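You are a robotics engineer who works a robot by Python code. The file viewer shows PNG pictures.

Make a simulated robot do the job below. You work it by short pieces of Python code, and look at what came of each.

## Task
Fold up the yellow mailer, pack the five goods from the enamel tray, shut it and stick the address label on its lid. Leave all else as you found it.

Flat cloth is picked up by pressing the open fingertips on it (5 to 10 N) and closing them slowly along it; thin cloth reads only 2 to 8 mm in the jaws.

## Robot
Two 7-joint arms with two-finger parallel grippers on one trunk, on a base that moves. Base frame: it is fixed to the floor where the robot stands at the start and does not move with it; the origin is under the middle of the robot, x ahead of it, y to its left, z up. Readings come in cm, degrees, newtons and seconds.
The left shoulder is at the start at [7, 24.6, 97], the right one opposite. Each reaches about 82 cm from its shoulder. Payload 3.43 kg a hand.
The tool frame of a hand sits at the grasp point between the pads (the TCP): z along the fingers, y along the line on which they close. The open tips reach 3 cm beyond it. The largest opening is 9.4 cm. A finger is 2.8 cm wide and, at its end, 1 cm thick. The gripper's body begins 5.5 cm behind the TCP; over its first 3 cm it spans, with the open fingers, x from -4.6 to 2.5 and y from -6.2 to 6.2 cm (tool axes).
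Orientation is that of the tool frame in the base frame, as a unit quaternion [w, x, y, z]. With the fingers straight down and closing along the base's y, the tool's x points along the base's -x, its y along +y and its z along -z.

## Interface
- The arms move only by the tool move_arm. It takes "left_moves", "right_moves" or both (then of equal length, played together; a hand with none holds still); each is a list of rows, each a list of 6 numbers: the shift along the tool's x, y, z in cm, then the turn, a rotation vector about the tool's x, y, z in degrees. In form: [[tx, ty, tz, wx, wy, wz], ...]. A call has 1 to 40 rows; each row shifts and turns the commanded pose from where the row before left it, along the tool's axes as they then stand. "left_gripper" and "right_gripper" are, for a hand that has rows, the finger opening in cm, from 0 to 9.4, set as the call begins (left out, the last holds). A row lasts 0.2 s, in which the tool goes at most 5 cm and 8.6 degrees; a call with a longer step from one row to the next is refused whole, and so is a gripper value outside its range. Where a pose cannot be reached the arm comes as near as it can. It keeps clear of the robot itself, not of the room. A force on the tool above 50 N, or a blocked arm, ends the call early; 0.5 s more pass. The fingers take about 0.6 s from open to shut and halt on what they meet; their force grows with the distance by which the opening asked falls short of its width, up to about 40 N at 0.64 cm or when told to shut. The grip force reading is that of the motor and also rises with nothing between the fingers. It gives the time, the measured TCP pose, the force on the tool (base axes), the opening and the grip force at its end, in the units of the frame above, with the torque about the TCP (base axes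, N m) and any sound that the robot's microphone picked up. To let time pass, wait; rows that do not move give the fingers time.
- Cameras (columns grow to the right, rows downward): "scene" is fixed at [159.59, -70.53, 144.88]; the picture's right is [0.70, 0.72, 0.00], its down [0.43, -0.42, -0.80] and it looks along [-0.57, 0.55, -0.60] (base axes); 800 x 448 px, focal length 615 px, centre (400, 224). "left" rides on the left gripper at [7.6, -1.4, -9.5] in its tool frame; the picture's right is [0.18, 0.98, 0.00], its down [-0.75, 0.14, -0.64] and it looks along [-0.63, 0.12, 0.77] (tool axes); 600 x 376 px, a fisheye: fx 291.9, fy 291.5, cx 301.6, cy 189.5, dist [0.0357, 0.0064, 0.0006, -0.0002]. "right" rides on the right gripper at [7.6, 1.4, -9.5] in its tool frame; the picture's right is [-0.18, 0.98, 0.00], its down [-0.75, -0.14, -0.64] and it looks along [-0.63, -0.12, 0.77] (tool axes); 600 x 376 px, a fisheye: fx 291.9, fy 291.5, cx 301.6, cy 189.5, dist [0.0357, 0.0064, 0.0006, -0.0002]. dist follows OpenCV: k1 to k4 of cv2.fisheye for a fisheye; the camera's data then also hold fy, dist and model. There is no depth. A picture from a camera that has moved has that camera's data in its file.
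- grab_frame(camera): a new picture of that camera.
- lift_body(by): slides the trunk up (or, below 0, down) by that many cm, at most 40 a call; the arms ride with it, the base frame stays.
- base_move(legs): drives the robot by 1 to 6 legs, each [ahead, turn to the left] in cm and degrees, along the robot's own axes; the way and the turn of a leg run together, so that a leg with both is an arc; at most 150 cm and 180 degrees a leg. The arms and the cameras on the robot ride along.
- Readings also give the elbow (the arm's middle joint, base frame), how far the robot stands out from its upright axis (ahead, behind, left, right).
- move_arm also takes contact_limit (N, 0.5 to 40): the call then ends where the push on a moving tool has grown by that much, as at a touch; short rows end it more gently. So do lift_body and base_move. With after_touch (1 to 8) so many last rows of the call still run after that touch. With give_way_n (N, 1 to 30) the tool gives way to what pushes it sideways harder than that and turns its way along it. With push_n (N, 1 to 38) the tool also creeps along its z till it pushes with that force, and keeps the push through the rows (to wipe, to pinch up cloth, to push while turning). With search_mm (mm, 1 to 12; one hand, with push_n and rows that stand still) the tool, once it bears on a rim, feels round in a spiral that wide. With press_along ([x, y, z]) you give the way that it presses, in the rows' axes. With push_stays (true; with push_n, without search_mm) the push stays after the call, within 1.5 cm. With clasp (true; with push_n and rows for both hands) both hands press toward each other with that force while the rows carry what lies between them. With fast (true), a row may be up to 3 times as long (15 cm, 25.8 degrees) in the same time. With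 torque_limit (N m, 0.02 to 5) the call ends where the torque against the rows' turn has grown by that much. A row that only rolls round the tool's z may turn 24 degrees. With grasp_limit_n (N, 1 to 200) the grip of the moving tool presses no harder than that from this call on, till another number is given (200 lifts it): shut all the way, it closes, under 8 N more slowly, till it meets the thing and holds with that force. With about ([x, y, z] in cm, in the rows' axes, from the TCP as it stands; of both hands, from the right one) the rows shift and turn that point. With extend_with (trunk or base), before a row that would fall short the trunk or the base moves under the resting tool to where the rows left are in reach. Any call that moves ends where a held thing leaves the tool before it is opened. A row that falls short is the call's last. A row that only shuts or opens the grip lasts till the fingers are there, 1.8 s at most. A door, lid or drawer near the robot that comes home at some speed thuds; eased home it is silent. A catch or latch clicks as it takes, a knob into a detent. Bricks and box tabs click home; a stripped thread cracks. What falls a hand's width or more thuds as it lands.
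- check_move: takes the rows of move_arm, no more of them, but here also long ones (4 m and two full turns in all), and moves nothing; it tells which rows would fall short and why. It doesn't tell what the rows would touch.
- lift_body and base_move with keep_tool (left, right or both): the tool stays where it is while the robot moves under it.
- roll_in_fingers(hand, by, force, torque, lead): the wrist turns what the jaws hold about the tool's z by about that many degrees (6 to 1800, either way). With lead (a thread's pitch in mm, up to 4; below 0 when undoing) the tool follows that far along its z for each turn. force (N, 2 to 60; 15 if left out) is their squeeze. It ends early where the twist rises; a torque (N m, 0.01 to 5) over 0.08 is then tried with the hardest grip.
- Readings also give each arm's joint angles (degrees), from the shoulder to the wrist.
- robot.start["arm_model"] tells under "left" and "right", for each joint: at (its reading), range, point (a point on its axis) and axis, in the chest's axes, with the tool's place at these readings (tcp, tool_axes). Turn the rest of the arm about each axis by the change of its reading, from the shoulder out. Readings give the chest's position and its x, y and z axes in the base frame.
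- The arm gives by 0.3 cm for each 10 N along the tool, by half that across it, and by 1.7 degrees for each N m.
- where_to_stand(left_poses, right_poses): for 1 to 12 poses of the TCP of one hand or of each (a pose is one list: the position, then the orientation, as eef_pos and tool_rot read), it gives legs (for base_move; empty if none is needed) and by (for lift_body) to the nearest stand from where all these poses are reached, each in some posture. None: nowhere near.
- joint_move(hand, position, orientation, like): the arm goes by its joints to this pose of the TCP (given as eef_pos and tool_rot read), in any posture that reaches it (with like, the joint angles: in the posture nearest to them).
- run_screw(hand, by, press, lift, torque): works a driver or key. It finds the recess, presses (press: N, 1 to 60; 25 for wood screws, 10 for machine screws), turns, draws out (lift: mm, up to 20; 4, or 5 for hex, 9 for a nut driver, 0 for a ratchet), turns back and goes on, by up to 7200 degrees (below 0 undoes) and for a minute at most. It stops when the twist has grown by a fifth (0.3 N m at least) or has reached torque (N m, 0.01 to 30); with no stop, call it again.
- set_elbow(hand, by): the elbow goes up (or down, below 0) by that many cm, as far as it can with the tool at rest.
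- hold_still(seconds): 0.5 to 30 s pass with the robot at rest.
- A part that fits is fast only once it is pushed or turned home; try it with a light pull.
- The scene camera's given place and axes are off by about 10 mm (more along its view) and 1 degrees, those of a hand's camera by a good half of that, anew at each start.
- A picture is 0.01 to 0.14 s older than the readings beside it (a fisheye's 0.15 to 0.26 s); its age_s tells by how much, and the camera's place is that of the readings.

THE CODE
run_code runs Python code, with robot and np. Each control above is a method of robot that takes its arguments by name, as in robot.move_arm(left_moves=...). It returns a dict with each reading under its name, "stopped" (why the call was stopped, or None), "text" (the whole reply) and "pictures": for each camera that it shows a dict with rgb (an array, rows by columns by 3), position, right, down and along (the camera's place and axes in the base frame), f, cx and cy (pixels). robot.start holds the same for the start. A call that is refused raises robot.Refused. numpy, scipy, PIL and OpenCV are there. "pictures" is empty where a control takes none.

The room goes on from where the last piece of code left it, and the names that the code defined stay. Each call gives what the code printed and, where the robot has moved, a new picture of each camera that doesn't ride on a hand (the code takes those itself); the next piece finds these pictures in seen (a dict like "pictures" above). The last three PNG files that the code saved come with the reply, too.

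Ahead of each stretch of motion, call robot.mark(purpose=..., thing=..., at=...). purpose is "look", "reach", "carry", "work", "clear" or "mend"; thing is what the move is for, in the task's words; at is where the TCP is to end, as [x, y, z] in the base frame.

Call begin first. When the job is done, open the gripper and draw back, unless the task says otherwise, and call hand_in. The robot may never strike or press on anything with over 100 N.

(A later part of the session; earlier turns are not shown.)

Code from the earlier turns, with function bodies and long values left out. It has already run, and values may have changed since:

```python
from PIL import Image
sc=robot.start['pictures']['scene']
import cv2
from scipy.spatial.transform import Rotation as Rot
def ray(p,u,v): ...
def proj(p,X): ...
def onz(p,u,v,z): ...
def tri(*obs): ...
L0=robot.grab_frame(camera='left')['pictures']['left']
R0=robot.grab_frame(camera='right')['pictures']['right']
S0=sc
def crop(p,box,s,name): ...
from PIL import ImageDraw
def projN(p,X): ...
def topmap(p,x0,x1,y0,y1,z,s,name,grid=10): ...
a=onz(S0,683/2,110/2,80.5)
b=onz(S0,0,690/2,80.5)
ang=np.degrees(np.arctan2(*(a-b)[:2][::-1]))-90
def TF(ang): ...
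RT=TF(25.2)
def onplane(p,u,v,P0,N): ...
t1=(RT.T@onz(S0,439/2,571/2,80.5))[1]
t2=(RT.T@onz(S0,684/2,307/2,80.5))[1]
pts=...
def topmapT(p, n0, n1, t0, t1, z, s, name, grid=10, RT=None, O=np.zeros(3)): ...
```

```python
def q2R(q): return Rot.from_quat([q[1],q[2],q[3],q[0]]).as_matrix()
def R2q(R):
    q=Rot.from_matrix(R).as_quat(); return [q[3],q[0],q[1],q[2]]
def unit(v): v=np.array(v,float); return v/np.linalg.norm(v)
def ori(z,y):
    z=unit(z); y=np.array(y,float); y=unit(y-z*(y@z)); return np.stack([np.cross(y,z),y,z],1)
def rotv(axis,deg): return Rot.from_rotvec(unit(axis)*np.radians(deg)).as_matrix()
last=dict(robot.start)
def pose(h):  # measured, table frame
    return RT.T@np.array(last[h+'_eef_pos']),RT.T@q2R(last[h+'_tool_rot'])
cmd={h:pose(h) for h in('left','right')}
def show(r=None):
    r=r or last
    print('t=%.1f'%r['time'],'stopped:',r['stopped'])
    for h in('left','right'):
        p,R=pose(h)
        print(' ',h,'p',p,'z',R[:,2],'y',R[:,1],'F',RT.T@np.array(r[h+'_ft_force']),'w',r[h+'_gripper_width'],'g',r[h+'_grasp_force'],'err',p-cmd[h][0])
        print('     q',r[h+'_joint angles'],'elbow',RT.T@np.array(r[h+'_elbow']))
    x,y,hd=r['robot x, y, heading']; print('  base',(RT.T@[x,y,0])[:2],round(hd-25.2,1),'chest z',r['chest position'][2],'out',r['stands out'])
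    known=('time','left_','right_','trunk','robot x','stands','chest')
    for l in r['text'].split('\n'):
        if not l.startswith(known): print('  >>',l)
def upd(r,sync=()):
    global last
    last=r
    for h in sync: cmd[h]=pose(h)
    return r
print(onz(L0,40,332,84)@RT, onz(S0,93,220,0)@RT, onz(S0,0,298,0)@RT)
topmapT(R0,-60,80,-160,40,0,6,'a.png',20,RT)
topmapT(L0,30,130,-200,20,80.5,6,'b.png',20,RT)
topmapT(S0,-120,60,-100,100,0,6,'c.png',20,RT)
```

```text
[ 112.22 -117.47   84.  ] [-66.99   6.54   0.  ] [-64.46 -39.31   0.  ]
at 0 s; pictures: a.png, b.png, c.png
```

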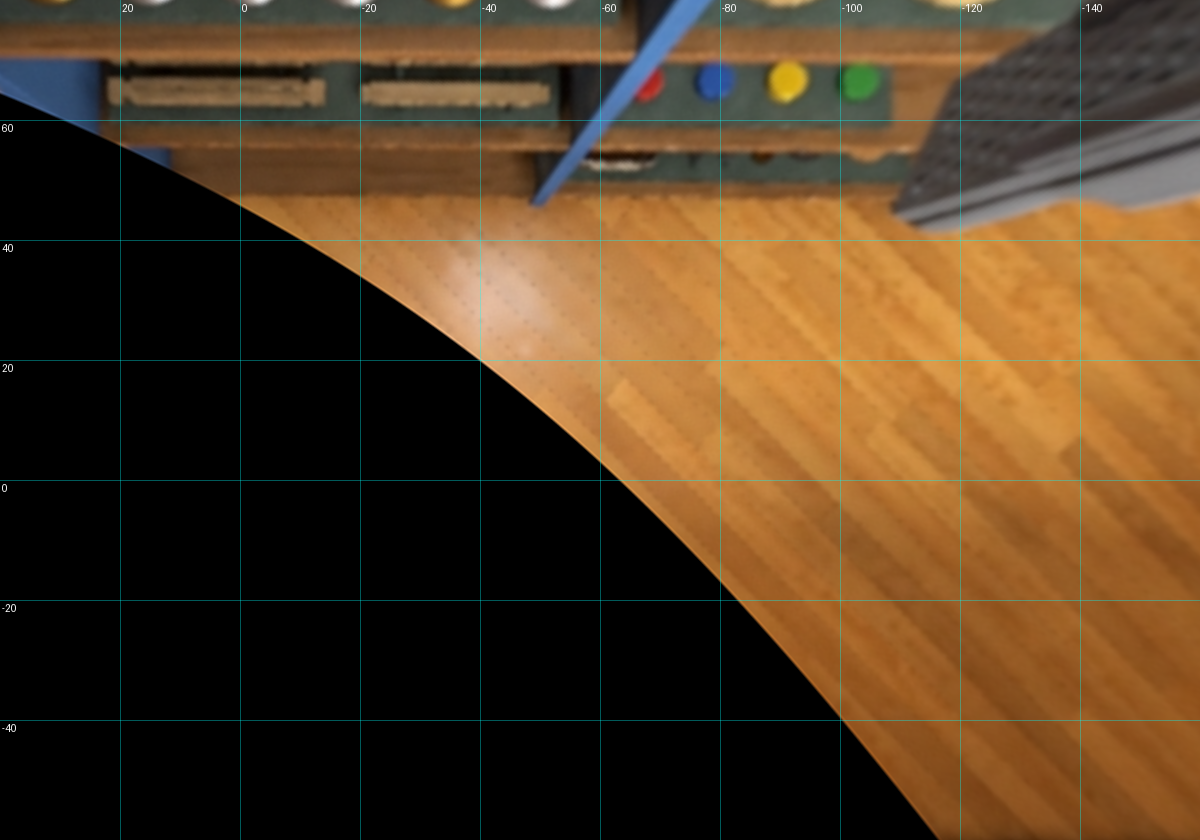

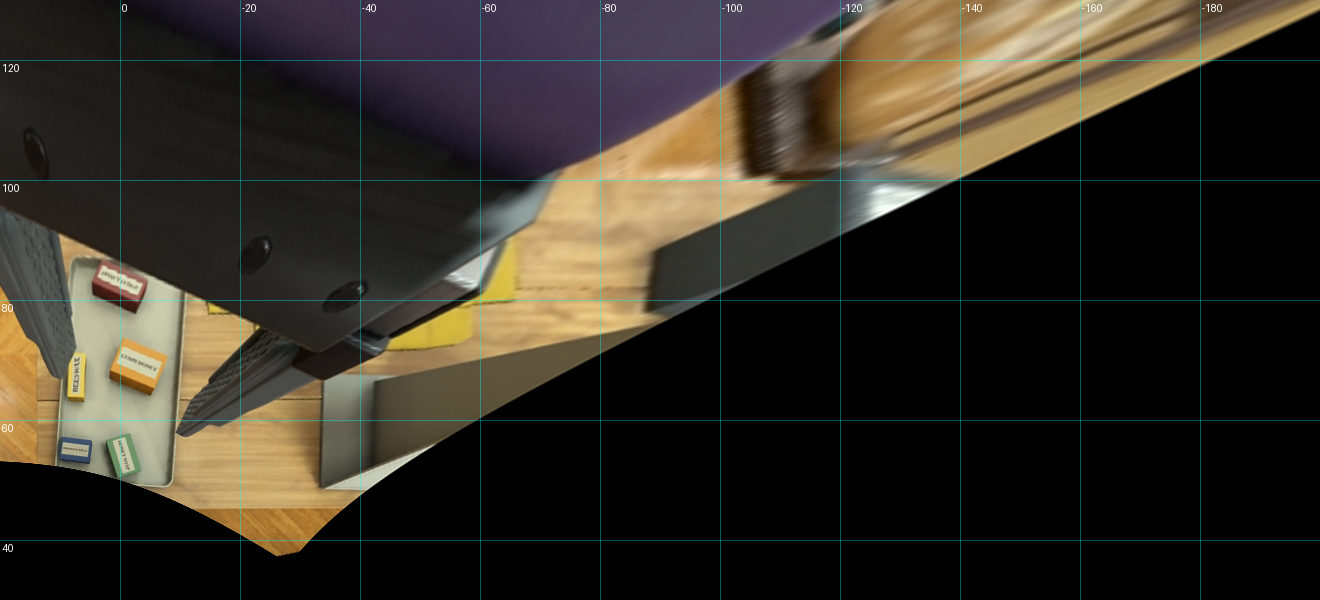

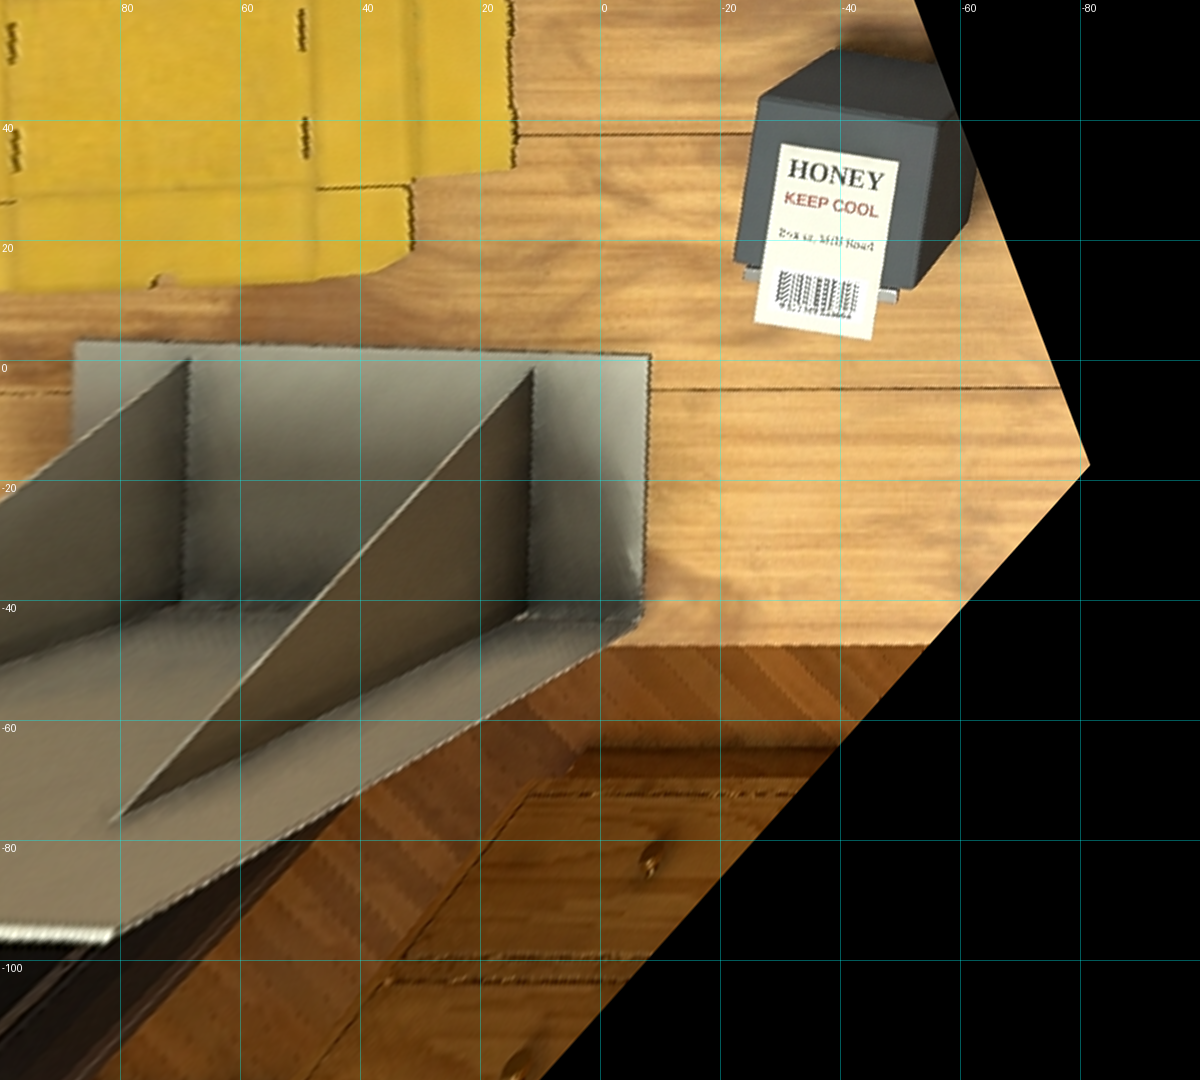

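```python
from scipy.spatial.transform import Slerp
def nsteps(a,b,v,w):
    return int(max(1,np.ceil(max(np.linalg.norm(b[0]-a[0])/v,np.degrees(Rot.from_matrix(a[1].T@b[1]).magnitude())/w)-1e-6)))
def interp(a,b,n):
    rv=Rot.from_matrix(a[1].T@b[1]).as_rotvec()
    return [(a[0]+(b[0]-a[0])*i/n,a[1]@Rot.from_rotvec(rv*i/n).as_matrix()) for i in range(1,n+1)]
def path(h,wps,v=4.0,w=7.5,start=None):
    a=start or cmd[h]; out=[]
    for wp in wps:
        b=(np.array(wp[0],float),a[1] if wp[1] is None else wp[1])
        out+=interp(a,b,nsteps(a,b,wp[2] if len(wp)>2 else v,w)); a=b
    return out
def rows_of(h,ps,start=None):
    a=start or cmd[h]; rows=[]
    for b in ps:
        rows.append([float(x) for x in np.r_[a[1].T@(b[0]-a[0]),np.degrees(Rot.from_matrix(a[1].T@b[1]).as_rotvec())]]); a=b
    return rows
def resamp(h,ps,n):
    if len(ps)==n: return ps
    full=[cmd[h]]+ps; out=[]
    for i in range(1,n+1):
        s=i*len(ps)/n; k=min(int(s),len(ps)-1); f=s-k
        a,b=full[k],full[k+1]
        out.append((a[0]+(b[0]-a[0])*f,a[1]@Rot.from_rotvec(Rot.from_matrix(a[1].T@b[1]).as_rotvec()*f).as_matrix()))
    return out
def run(L=None,R=None,gl=None,gr=None,quiet=False,**kw):
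    P={h:p for h,p in(('left',L),('right',R)) if p}
    n=max(len(p) for p in P.values())
    P={h:resamp(h,p,n) for h,p in P.items()}
    for i in range(0,n,40):
        a={h+'_moves':rows_of(h,p[i:i+40]) for h,p in P.items()}
        if gl is not None: a['left_gripper']=gl
        if gr is not None: a['right_gripper']=gr
        r=robot.move_arm(**a,**kw)
        for h,p in P.items(): cmd[h]=p[i:i+40][-1]
        upd(r,tuple(P) if (r['stopped'] or 'push_n' in kw or 'give_way_n' in kw) else ())
        if r['stopped']: break
    if not quiet: show()
    return r
def check(L=None,R=None):
    P={h:p for h,p in(('left',L),('right',R)) if p}
    n=max(len(p) for p in P.values()); P={h:resamp(h,p,n) for h,p in P.items()}
    r=robot.check_move(**{h+'_moves':rows_of(h,p) for h,p in P.items()}); print(r['text']); return r
def mark(purpose,thing,at): robot.mark(purpose=purpose,thing=thing,at=[float(x) for x in RT@np.array(at,float)])
def snap(c,name=None,s=2):
    p=robot.grab_frame(camera=c)['pictures'][c]
    if name: Image.fromarray(p['rgb']).resize((p['rgb'].shape[1]*s,p['rgb'].shape[0]*s),Image.LANCZOS).save(name)
    return p
def planemap(p,O,ux,uy,w,h,s,name):
    X,Y=np.meshgrid(np.arange(0,w,1/s),np.arange(0,h,1/s))
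    P=np.array(O,float)+X[...,None]*np.array(ux)+Y[...,None]*np.array(uy)
    u,v=projN(p,P@RT.T)
    im=cv2.remap(p['rgb'],np.nan_to_num(u,nan=-9).astype('f4'),np.nan_to_num(v,nan=-9).astype('f4'),cv2.INTER_CUBIC)
    if name: Image.fromarray(im).save(name)
    return im
s_,c_=np.sin(np.radians(50)),np.cos(np.radians(50))
tgt=([37,-53,106],ori([s_,0,-c_],[0,1,0]))
ps=path('right',[tgt]); r=check(R=ps)
```

```text
every row is in reach
at 0 s; pictures: scene
```

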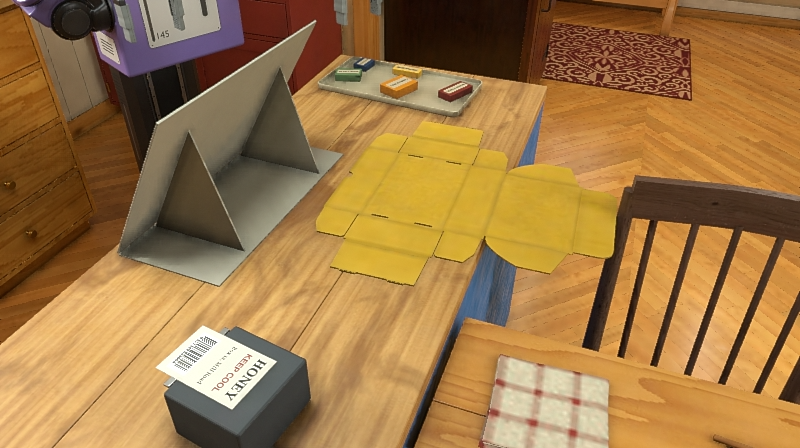

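```python
def pitched(d,yaw=0):
    return rotv([0,0,1],yaw)@ori([np.sin(np.radians(d)),0,-np.cos(np.radians(d))],[0,1,0])
tgt=([35,-52,106],pitched(42,-8))
mark('look','folding sheet on the easel',tgt[0])
run(R=path('right',[tgt]))
R1=snap('right','right.png')
sl=unit([16.3,0,27])
planemap(R1,np.array([46,-32,80.5])+sl*34,[0,-1,0],-sl,48,37,30,'a.png');
```

```text
t=2.0 stopped: None
  left p [56.73  1.09 98.07] z [ 0.  0. -1.] y [0.43 0.9  0.  ] F [ 0.05 -0.13 -0.6 ] w 9.4 g 0.1 err [ 0.01  0.   -0.01]
     q [163.5, 2.8, 1.8, 90.6, 21.9, -86.7, 27.2] elbow [ 27.41  15.74 123.95]
  right p [ 34.97 -52.21 106.05] z [ 0.66 -0.1  -0.75] y [ 0.14  0.99 -0.  ] F [-0.67 -0.24  0.7 ] w 9.42 g 0.0 err [-0.03 -0.21  0.05]
     q [145.5, 70.1, 64.6, 103.6, -52.9, -85.6, 41.5] elbow [ -7.86 -52.48 106.51]
  base [0.29 0.02] -25.2 chest z 97.06 out [58.5, 27.2, 31.3, 58.0]
  >> right joints allow a turn about the tool's z of: [140.0, -220.0]
at 2 s; pictures: scene, right.png, a.png
```

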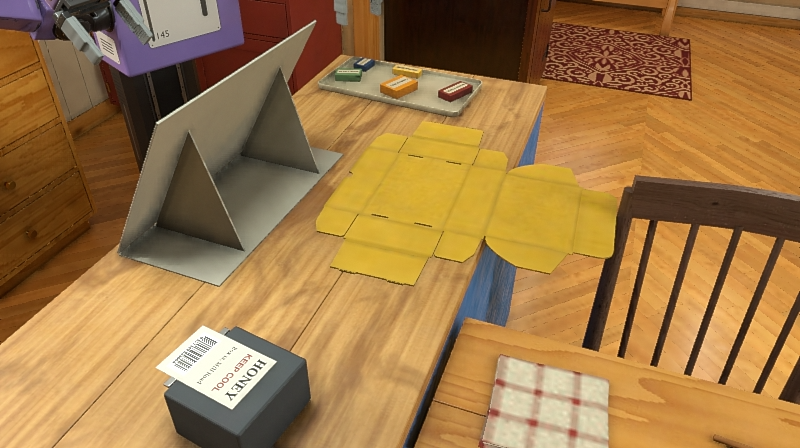

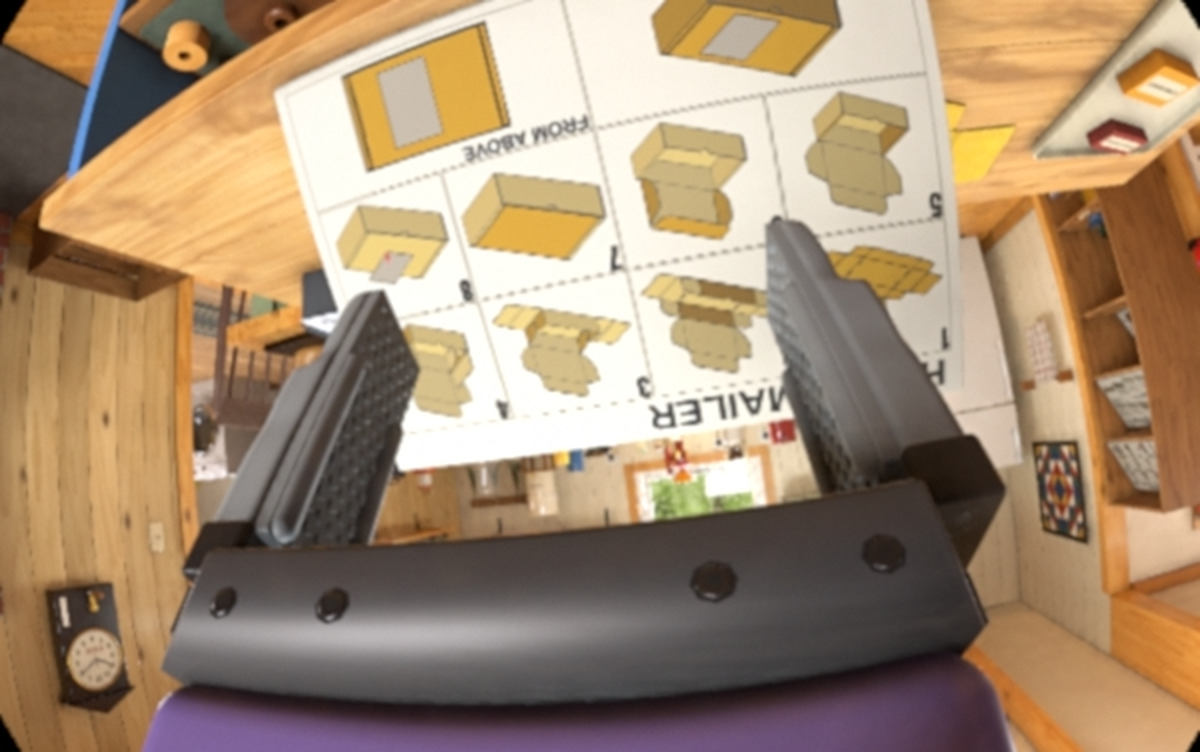

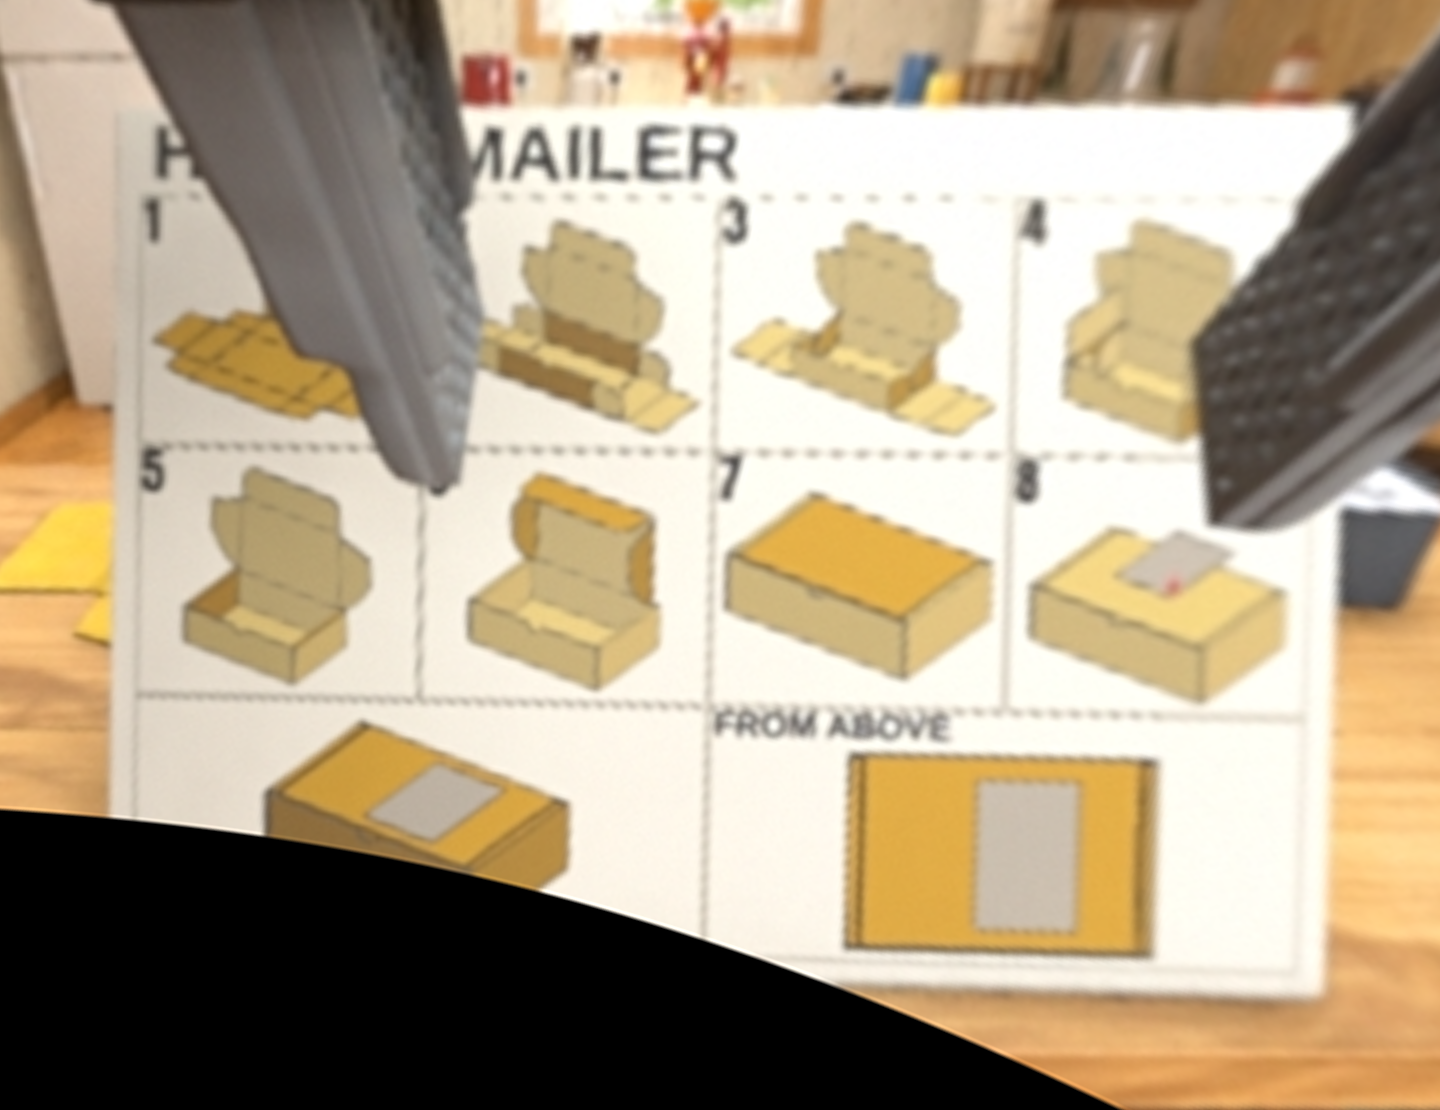

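```python
print('right end', onz(R1,43/2,212/2,80.5)@RT)
print('easel low right',tri((R1,275/2,92/2),(S0,236/2,511/2)), tri((R1,275/2,92/2),(S0,236/2,511/2))[0]@RT)
print('easel low left',tri((R0,762/2,381/2),(L0,51/2,213/2)), tri((R0,762/2,381/2),(L0,51/2,213/2))[0]@RT)
X=tri((R1,1015/2,125/2),(S0,849/2,243/2),(R0,1032/2,478/2));print('mailer corner',X[0]@RT,X[1])
topmapT(R1,30,110,-140,20,80.5,9,'a.png',10,RT)
crop(R1,(0,60,220,220),7,'b.png')
crop(S0,(140,310,330,448),8,'c.png')
```

```text
right end [  43.56 -106.86   80.5 ]
easel low right (array([ 74.32, -49.74,  81.27]), [0.84, 0.84]) [ 46.07 -76.65  81.27]
easel low left (array([ 58.96, -10.67,  79.51]), [0.02, 0.02]) [ 48.8  -34.76  79.51]
mailer corner [ 76.56 -16.81  80.9 ] [0.61, 0.39, 0.5]
at 2 s; pictures: a.png, b.png, c.png
```

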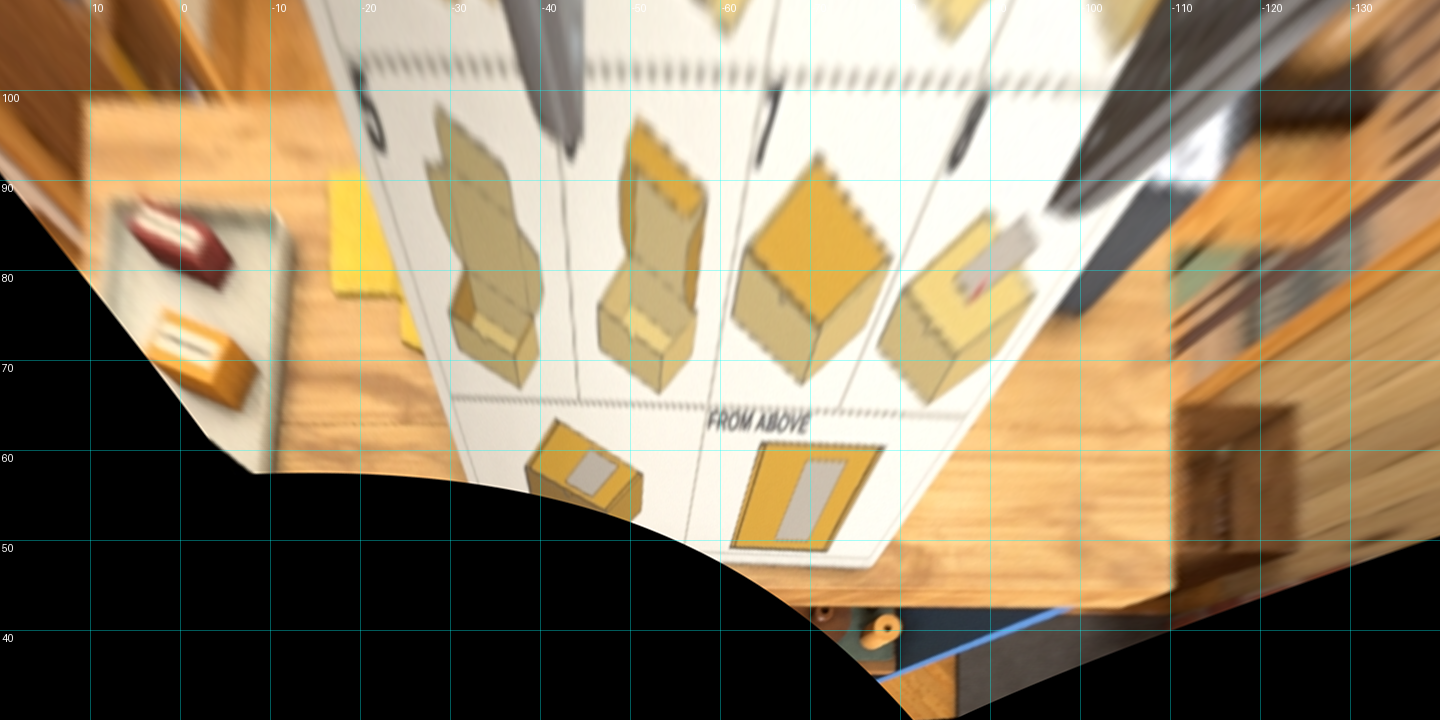

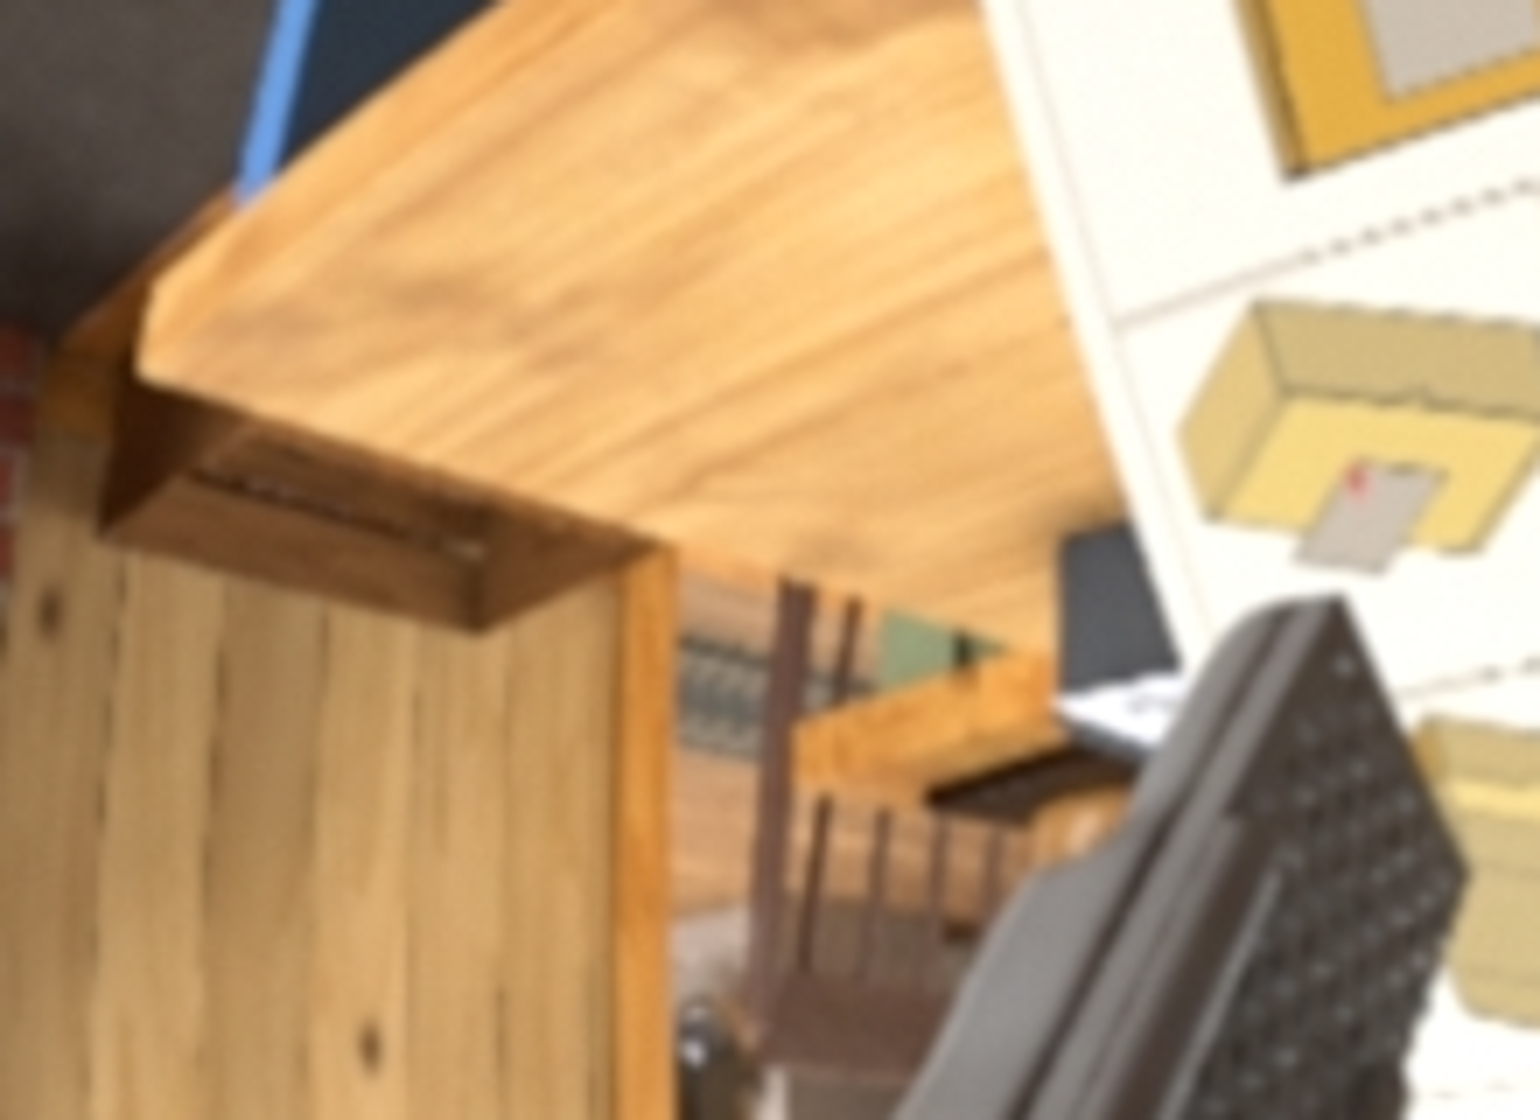

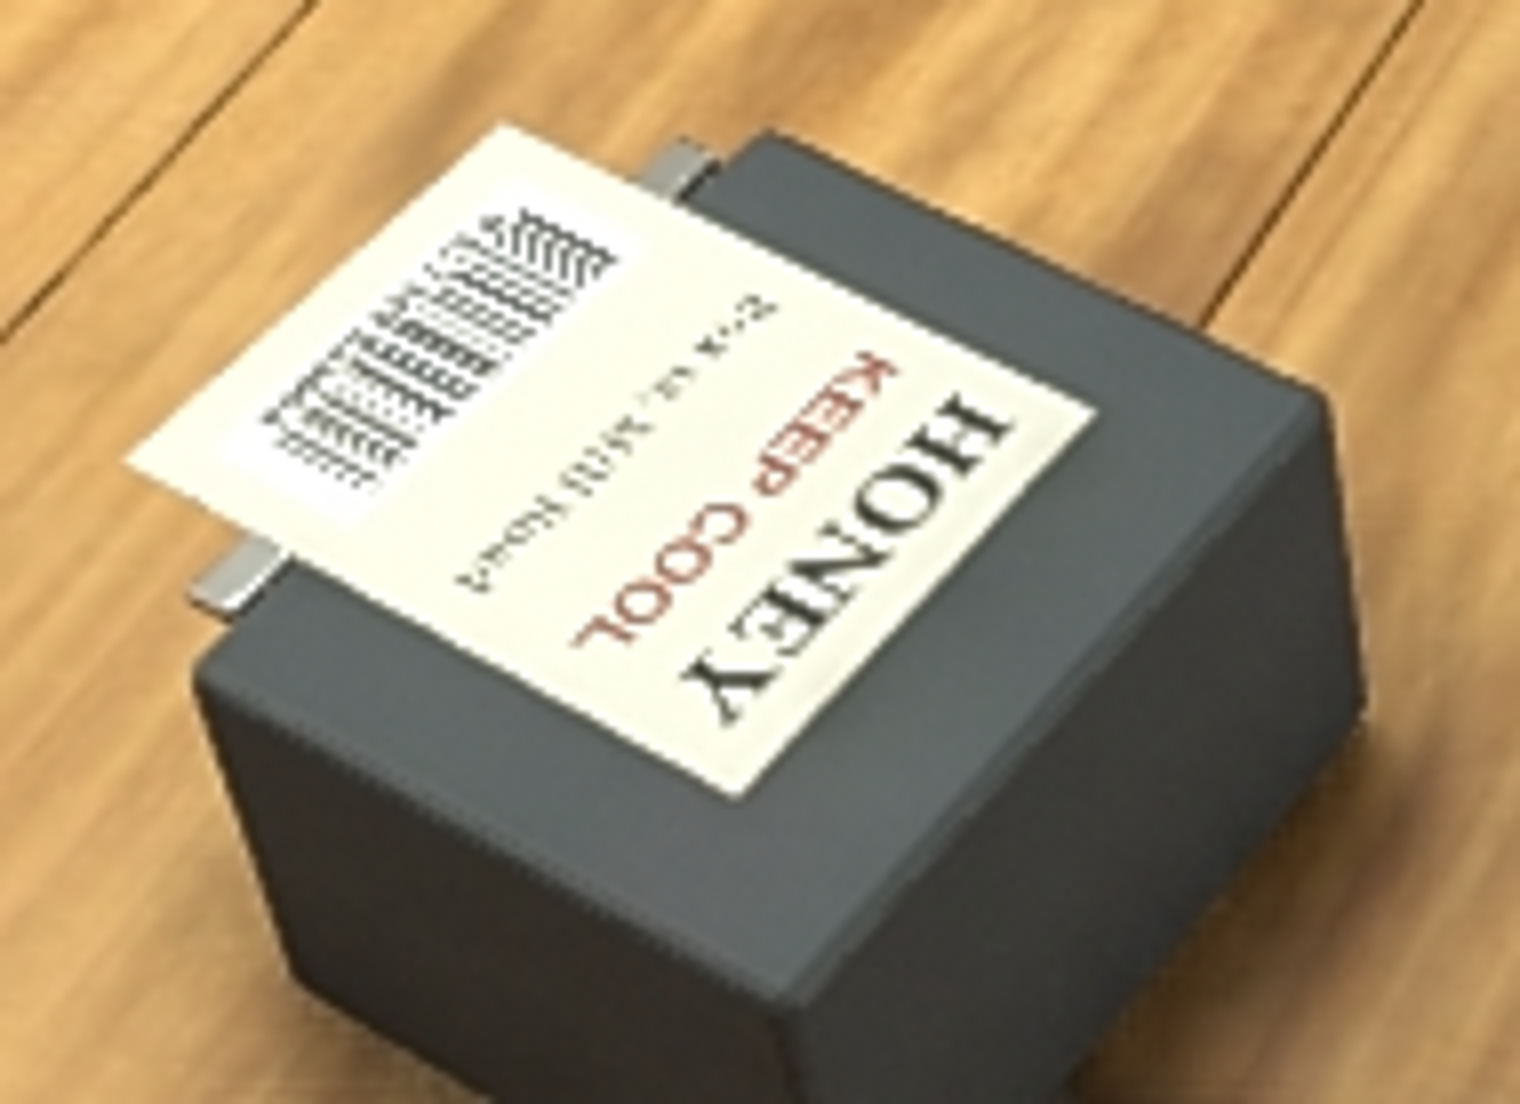

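```python
from scipy.optimize import least_squares
AM=robot.start['arm_model']
def fk(h,q,base=None):
    m=AM[h]; R=np.eye(3); p=np.zeros(3); pts=[]
    for i in range(7):
        c=np.array(m['point'][i]); pts.append(R@c+p)
        Ri=Rot.from_rotvec(unit(m['axis'][i])*np.radians(q[i]-m['at'][i])).as_matrix()
        p=R@(c-Ri@c)+p; R=R@Ri
    tcp=R@np.array(m['tcp'])+p; Rt=R@np.array(m['tool_axes']).T
    n,t,hd,z=base or curbase(); B=TF(hd); o=np.array([n,t,z])
    return B@tcp+o,B@Rt,[B@x+o for x in pts]
def curbase():
    c=RT.T@np.array(last['chest position']); return (c[0],c[1],last['robot x, y, heading'][2]-25.2,c[2])
def ik(h,P,R,q0=None,base=None,wq=0.002):
    q0=np.array(last[h+'_joint angles'] if q0 is None else q0,float); rg=np.array(AM[h]['range'])
    q0=np.clip(q0,rg[:,0]+.1,rg[:,1]-.1)
    def f(q):
        p,Rq,_=fk(h,q,base); return np.r_[p-P,np.degrees(Rot.from_matrix(R.T@Rq).as_rotvec())*0.3,wq*(q-q0)]
    s=least_squares(f,q0,bounds=(rg[:,0],rg[:,1]),max_nfev=60)
    return s.x,np.linalg.norm(s.fun[:6])
def simpath(h,ps,q0=None,base=None,every=3):
    q=q0
    for i,(P,R) in enumerate(ps):
        q,e=ik(h,P,R,q,base)
        if i%every==0 or i==len(ps)-1 or e>0.3: print(h,i,P,'e%.2f'%e,np.round(q),'elb',np.round(fk(h,q,base)[2][3]))
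    return q
print(fk('right',last['right_joint angles'])[:2],pose('right'))
# easel edge
for nm,o in dict(topL=((R1,955/2,392/2),(S0,631/2,41/2))).items(): X=tri(*o); print(nm,X[0]@RT,X[1])
for u,v in ((51,213),(0,400),(29,290)): print(onplane(L0,u/2,v/2,RT@[0,-34.6,0],RT[:,1])@RT)
for u,v in ((925,0),(950,150),(961,300)): print(onplane(R1,u/2,v/2,RT@[0,-34.6,0],RT[:,1])@RT)
for u,v in ((275,92),(310,220),(335,305)): print(onplane(R1,u/2,v/2,RT@[0,-76.7,0],RT[:,1])@RT)
sl=unit([15.3,0,27]); Nb=np.array([-sl[2],0,sl[0]])
Rg=ori(np.array([0,-1,0])*np.cos(np.radians(25))-sl*np.sin(np.radians(25)),-Nb)
print(Rg)
pre=(np.array([55.5,-26,97.])+sl*2,Rg)
psL=path('left',[pre]); q=simpath('left',psL)
print(ik('left',*pre,q,(0.3,0,-90,97)))
```

```text
(array([ 35.13, -52.23, 106.18]), array([[-0.74,  0.14,  0.66],
       [ 0.11,  0.99, -0.1 ],
       [-0.67, -0.  , -0.75]])) (array([ 34.97, -52.21, 106.05]), array([[-0.74,  0.14,  0.66],
       [ 0.1 ,  0.99, -0.1 ],
       [-0.67, -0.  , -0.75]]))
topL [ 62.14 -36.05 107.26] [0.63, 0.63]
[ 48.79 -34.6   79.6 ]
[ 55.54 -34.6   90.84]
[ 51.93 -34.6   84.47]
[ 51.62 -34.6   84.56]
[ 56.53 -34.6   92.42]
[ 61.89 -34.6  100.76]
[ 47.21 -76.7   80.51]
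[ 51.82 -76.7   89.04]
[ 54.64 -76.7   94.74]
[[-0.45  0.87 -0.21]
 [ 0.42 -0.   -0.91]
 [-0.79 -0.49 -0.37]]
left 0 [56.7  -1.38 98.14] e0.00 [164.   5.   5.  91.  22. -82.  23.] elb [ 28.  17. 124.]
left 3 [56.63 -8.77 98.32] e0.00 [161.  13.  13.  92.  24. -67.   8.] elb [ 30.  19. 123.]
left 6 [ 56.57 -16.15  98.5 ] e0.00 [151.  21.  25.  90.  26. -54. -11.] elb [ 35.  21. 120.]
left 9 [ 56.51 -23.54  98.68] e0.00 [134.  25.  41.  82.  31. -47. -34.] elb [ 41.  20. 114.]
left 10 [ 56.49 -26.    98.74] e0.00 [127.  25.  48.  77.  33. -48. -41.] elb [ 42.  19. 112.]
(array([115.01, 147.  , 102.32, 119.83, -29.18, -81.53,  16.11]), np.float64(0.005362056761692381))
at 2 s; pictures: none, as the robot has not moved
```

```python
def simlegs(legs,s=None):
    n,t,h=s or curbase()[:3]; h=np.radians(h); out=[]
    for d,a in legs:
        a=np.radians(a)
        for k in range(20):
            n+=d/20*np.cos(h+a/40); t+=d/20*np.sin(h+a/40); h+=a/20
        out.append((round(n,2),round(t,2),round(np.degrees(h),1)))
    return out
def mk(x): return [[6,-68],[x[0],0],[8,93.2],[x[1],0]]
def res(x):
    n,t,h=curbase()[:3]; h=np.radians(h)
    for d,a in mk(x):
        a=np.radians(a)
        for k in range(20):
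            n+=d/20*np.cos(h+a/40); t+=d/20*np.sin(h+a/40); h+=a/20
    return [n-10,t+41.5]
x=least_squares(res,[30,5]).x; legs=[[float(a),float(b)] for a,b in mk(x)]; print(legs,simlegs(legs))
mark('reach','easel in front of the mailer',[64,-73,128])
upd(robot.lift_body(by=22),('left','right')); show()
upd(robot.base_move(legs=legs),('left','right')); show()
L2=snap('left','left.png'); R2=snap('right','right.png')
```

```text
[[6.0, -68.0], [31.50043956143978, 0.0], [8.0, 93.2], [3.839331791335088, 0.0]] [(np.float64(3.01), np.float64(-4.85), np.float64(-93.2)), (np.float64(1.25), np.float64(-36.31), np.float64(-93.2)), (np.float64(6.16), np.float64(-41.5), np.float64(-0.0)), (np.float64(10.0), np.float64(-41.5), np.float64(-0.0))]
t=5.2 stopped: None
  left p [ 56.77   0.94 119.83] z [ 0.  0. -1.] y [0.43 0.9  0.  ] F [-0.13 -0.05 -0.6 ] w 9.4 g 0.1 err [0. 0. 0.]
     q [163.5, 2.8, 1.7, 90.5, 22.0, -86.9, 27.2] elbow [ 27.36  15.58 145.99]
  right p [ 35.03 -52.14 128.05] z [ 0.66 -0.1  -0.75] y [ 0.14  0.99 -0.  ] F [-0.26 -0.32 -0.1 ] w 9.42 g 0.0 err [0. 0. 0.]
     q [143.7, 70.3, 66.9, 103.7, -53.1, -86.6, 42.1] elbow [ -7.96 -52.47 128.14]
  base [0.29 0.02] -25.2 chest z 118.87 out [58.4, 27.2, 31.2, 58.1]
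t=15.7 stopped: None
  left p [ 60.5  -15.17 120.01] z [ 0. -0. -1.] y [-0.03  1.   -0.  ] F [ 0.19 -0.31 -0.6 ] w 9.4 g 0.0 err [0. 0. 0.]
     q [163.6, 2.8, 1.7, 90.5, 22.0, -87.0, 27.2] elbow [ 27.74 -15.23 146.07]
  right p [ 64.91 -72.4  128.18] z [ 0.64  0.21 -0.74] y [-0.32  0.95 -0.  ] F [-0.85 -0.15  0.4 ] w 9.42 g 0.1 err [0. 0. 0.]
     q [143.9, 70.4, 66.8, 103.6, -53.2, -86.3, 42.0] elbow [ 26.69 -92.19 127.86]
  base [ 10.23 -41.64] 1.6 chest z 118.86 out [58.3, 27.2, 31.3, 58.1]
at 16 s; pictures: scene, left.png, right.png
```

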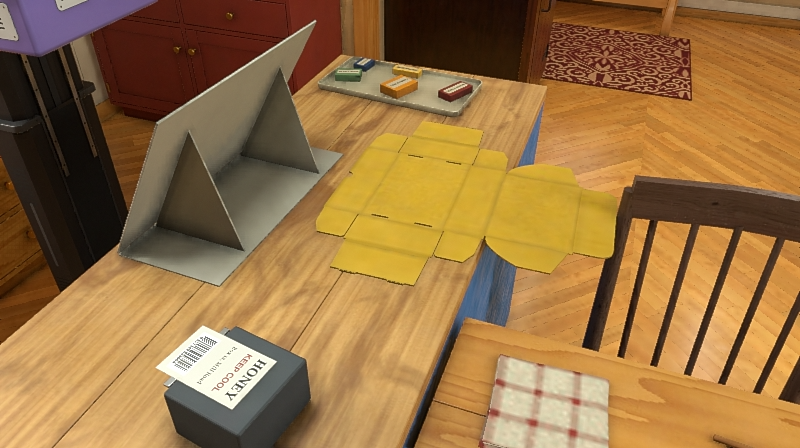

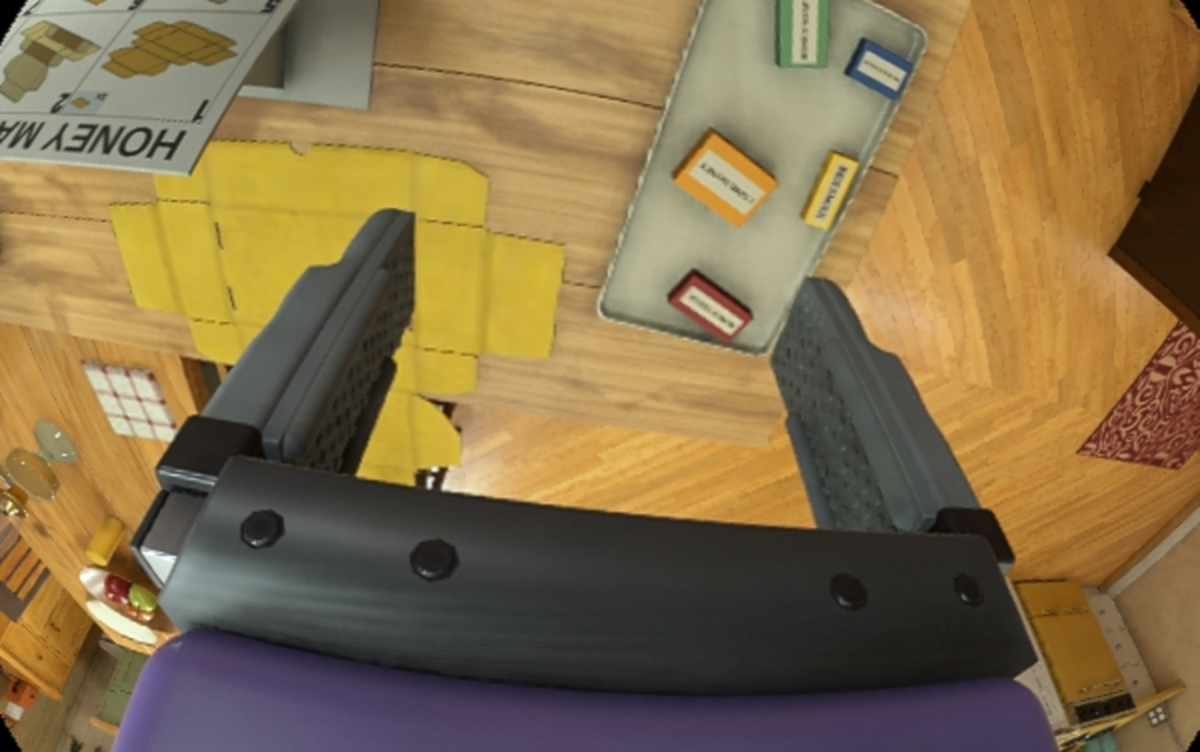

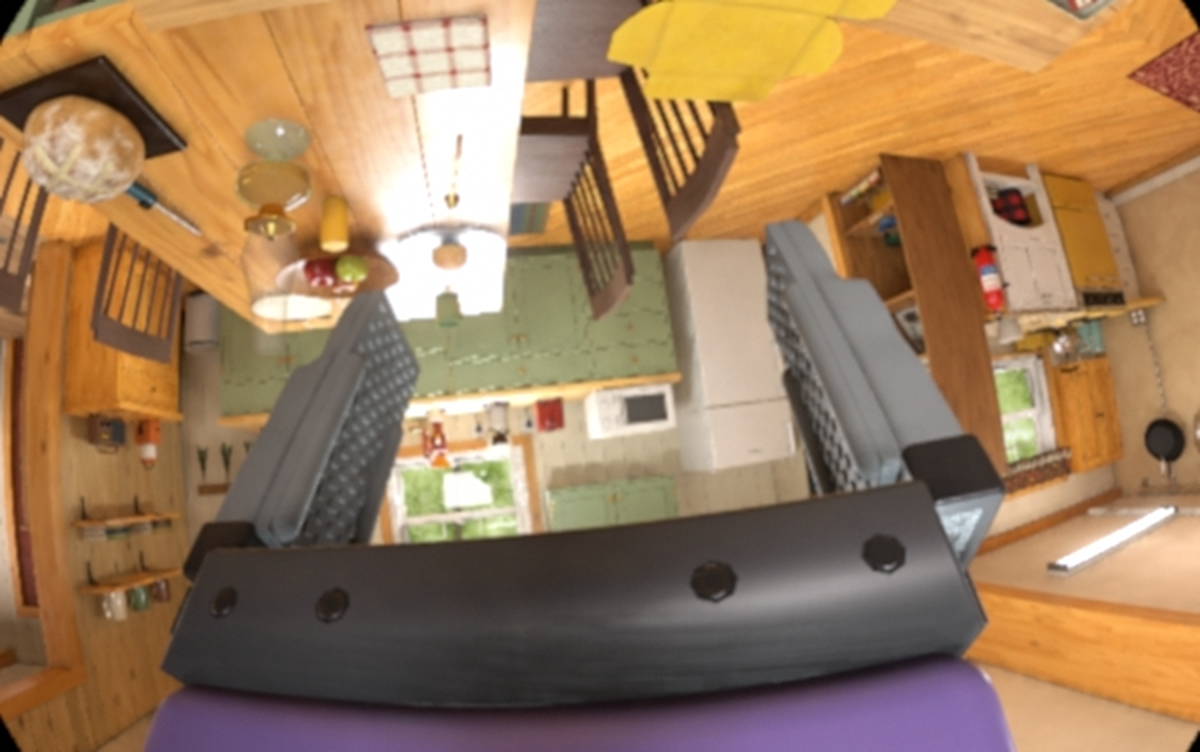

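```python
topmapT(L2,55,115,-72,15,80.3,16,'a.png',5,RT)
topmapT(S0,55,115,-72,15,80.3,16,'b.png',5,RT)
X=tri((L2,189/2,175/2),(R1,955/2,392/2),(S0,631/2,41/2)); print('easel top left',X[0]@RT,X[1])
X=tri((L2,189/2,175/2),(R1,955/2,392/2)); print('easel top left',X[0]@RT,X[1])
crop(L2,(0,0,200,110),8,'c.png')
```

```text
easel top left [ 62.8  -35.12 106.91] [1.37, 0.92, 1.26]
easel top left [ 64.04 -35.08 106.14] [0.68, 0.68]
at 16 s; pictures: a.png, b.png, c.png
```

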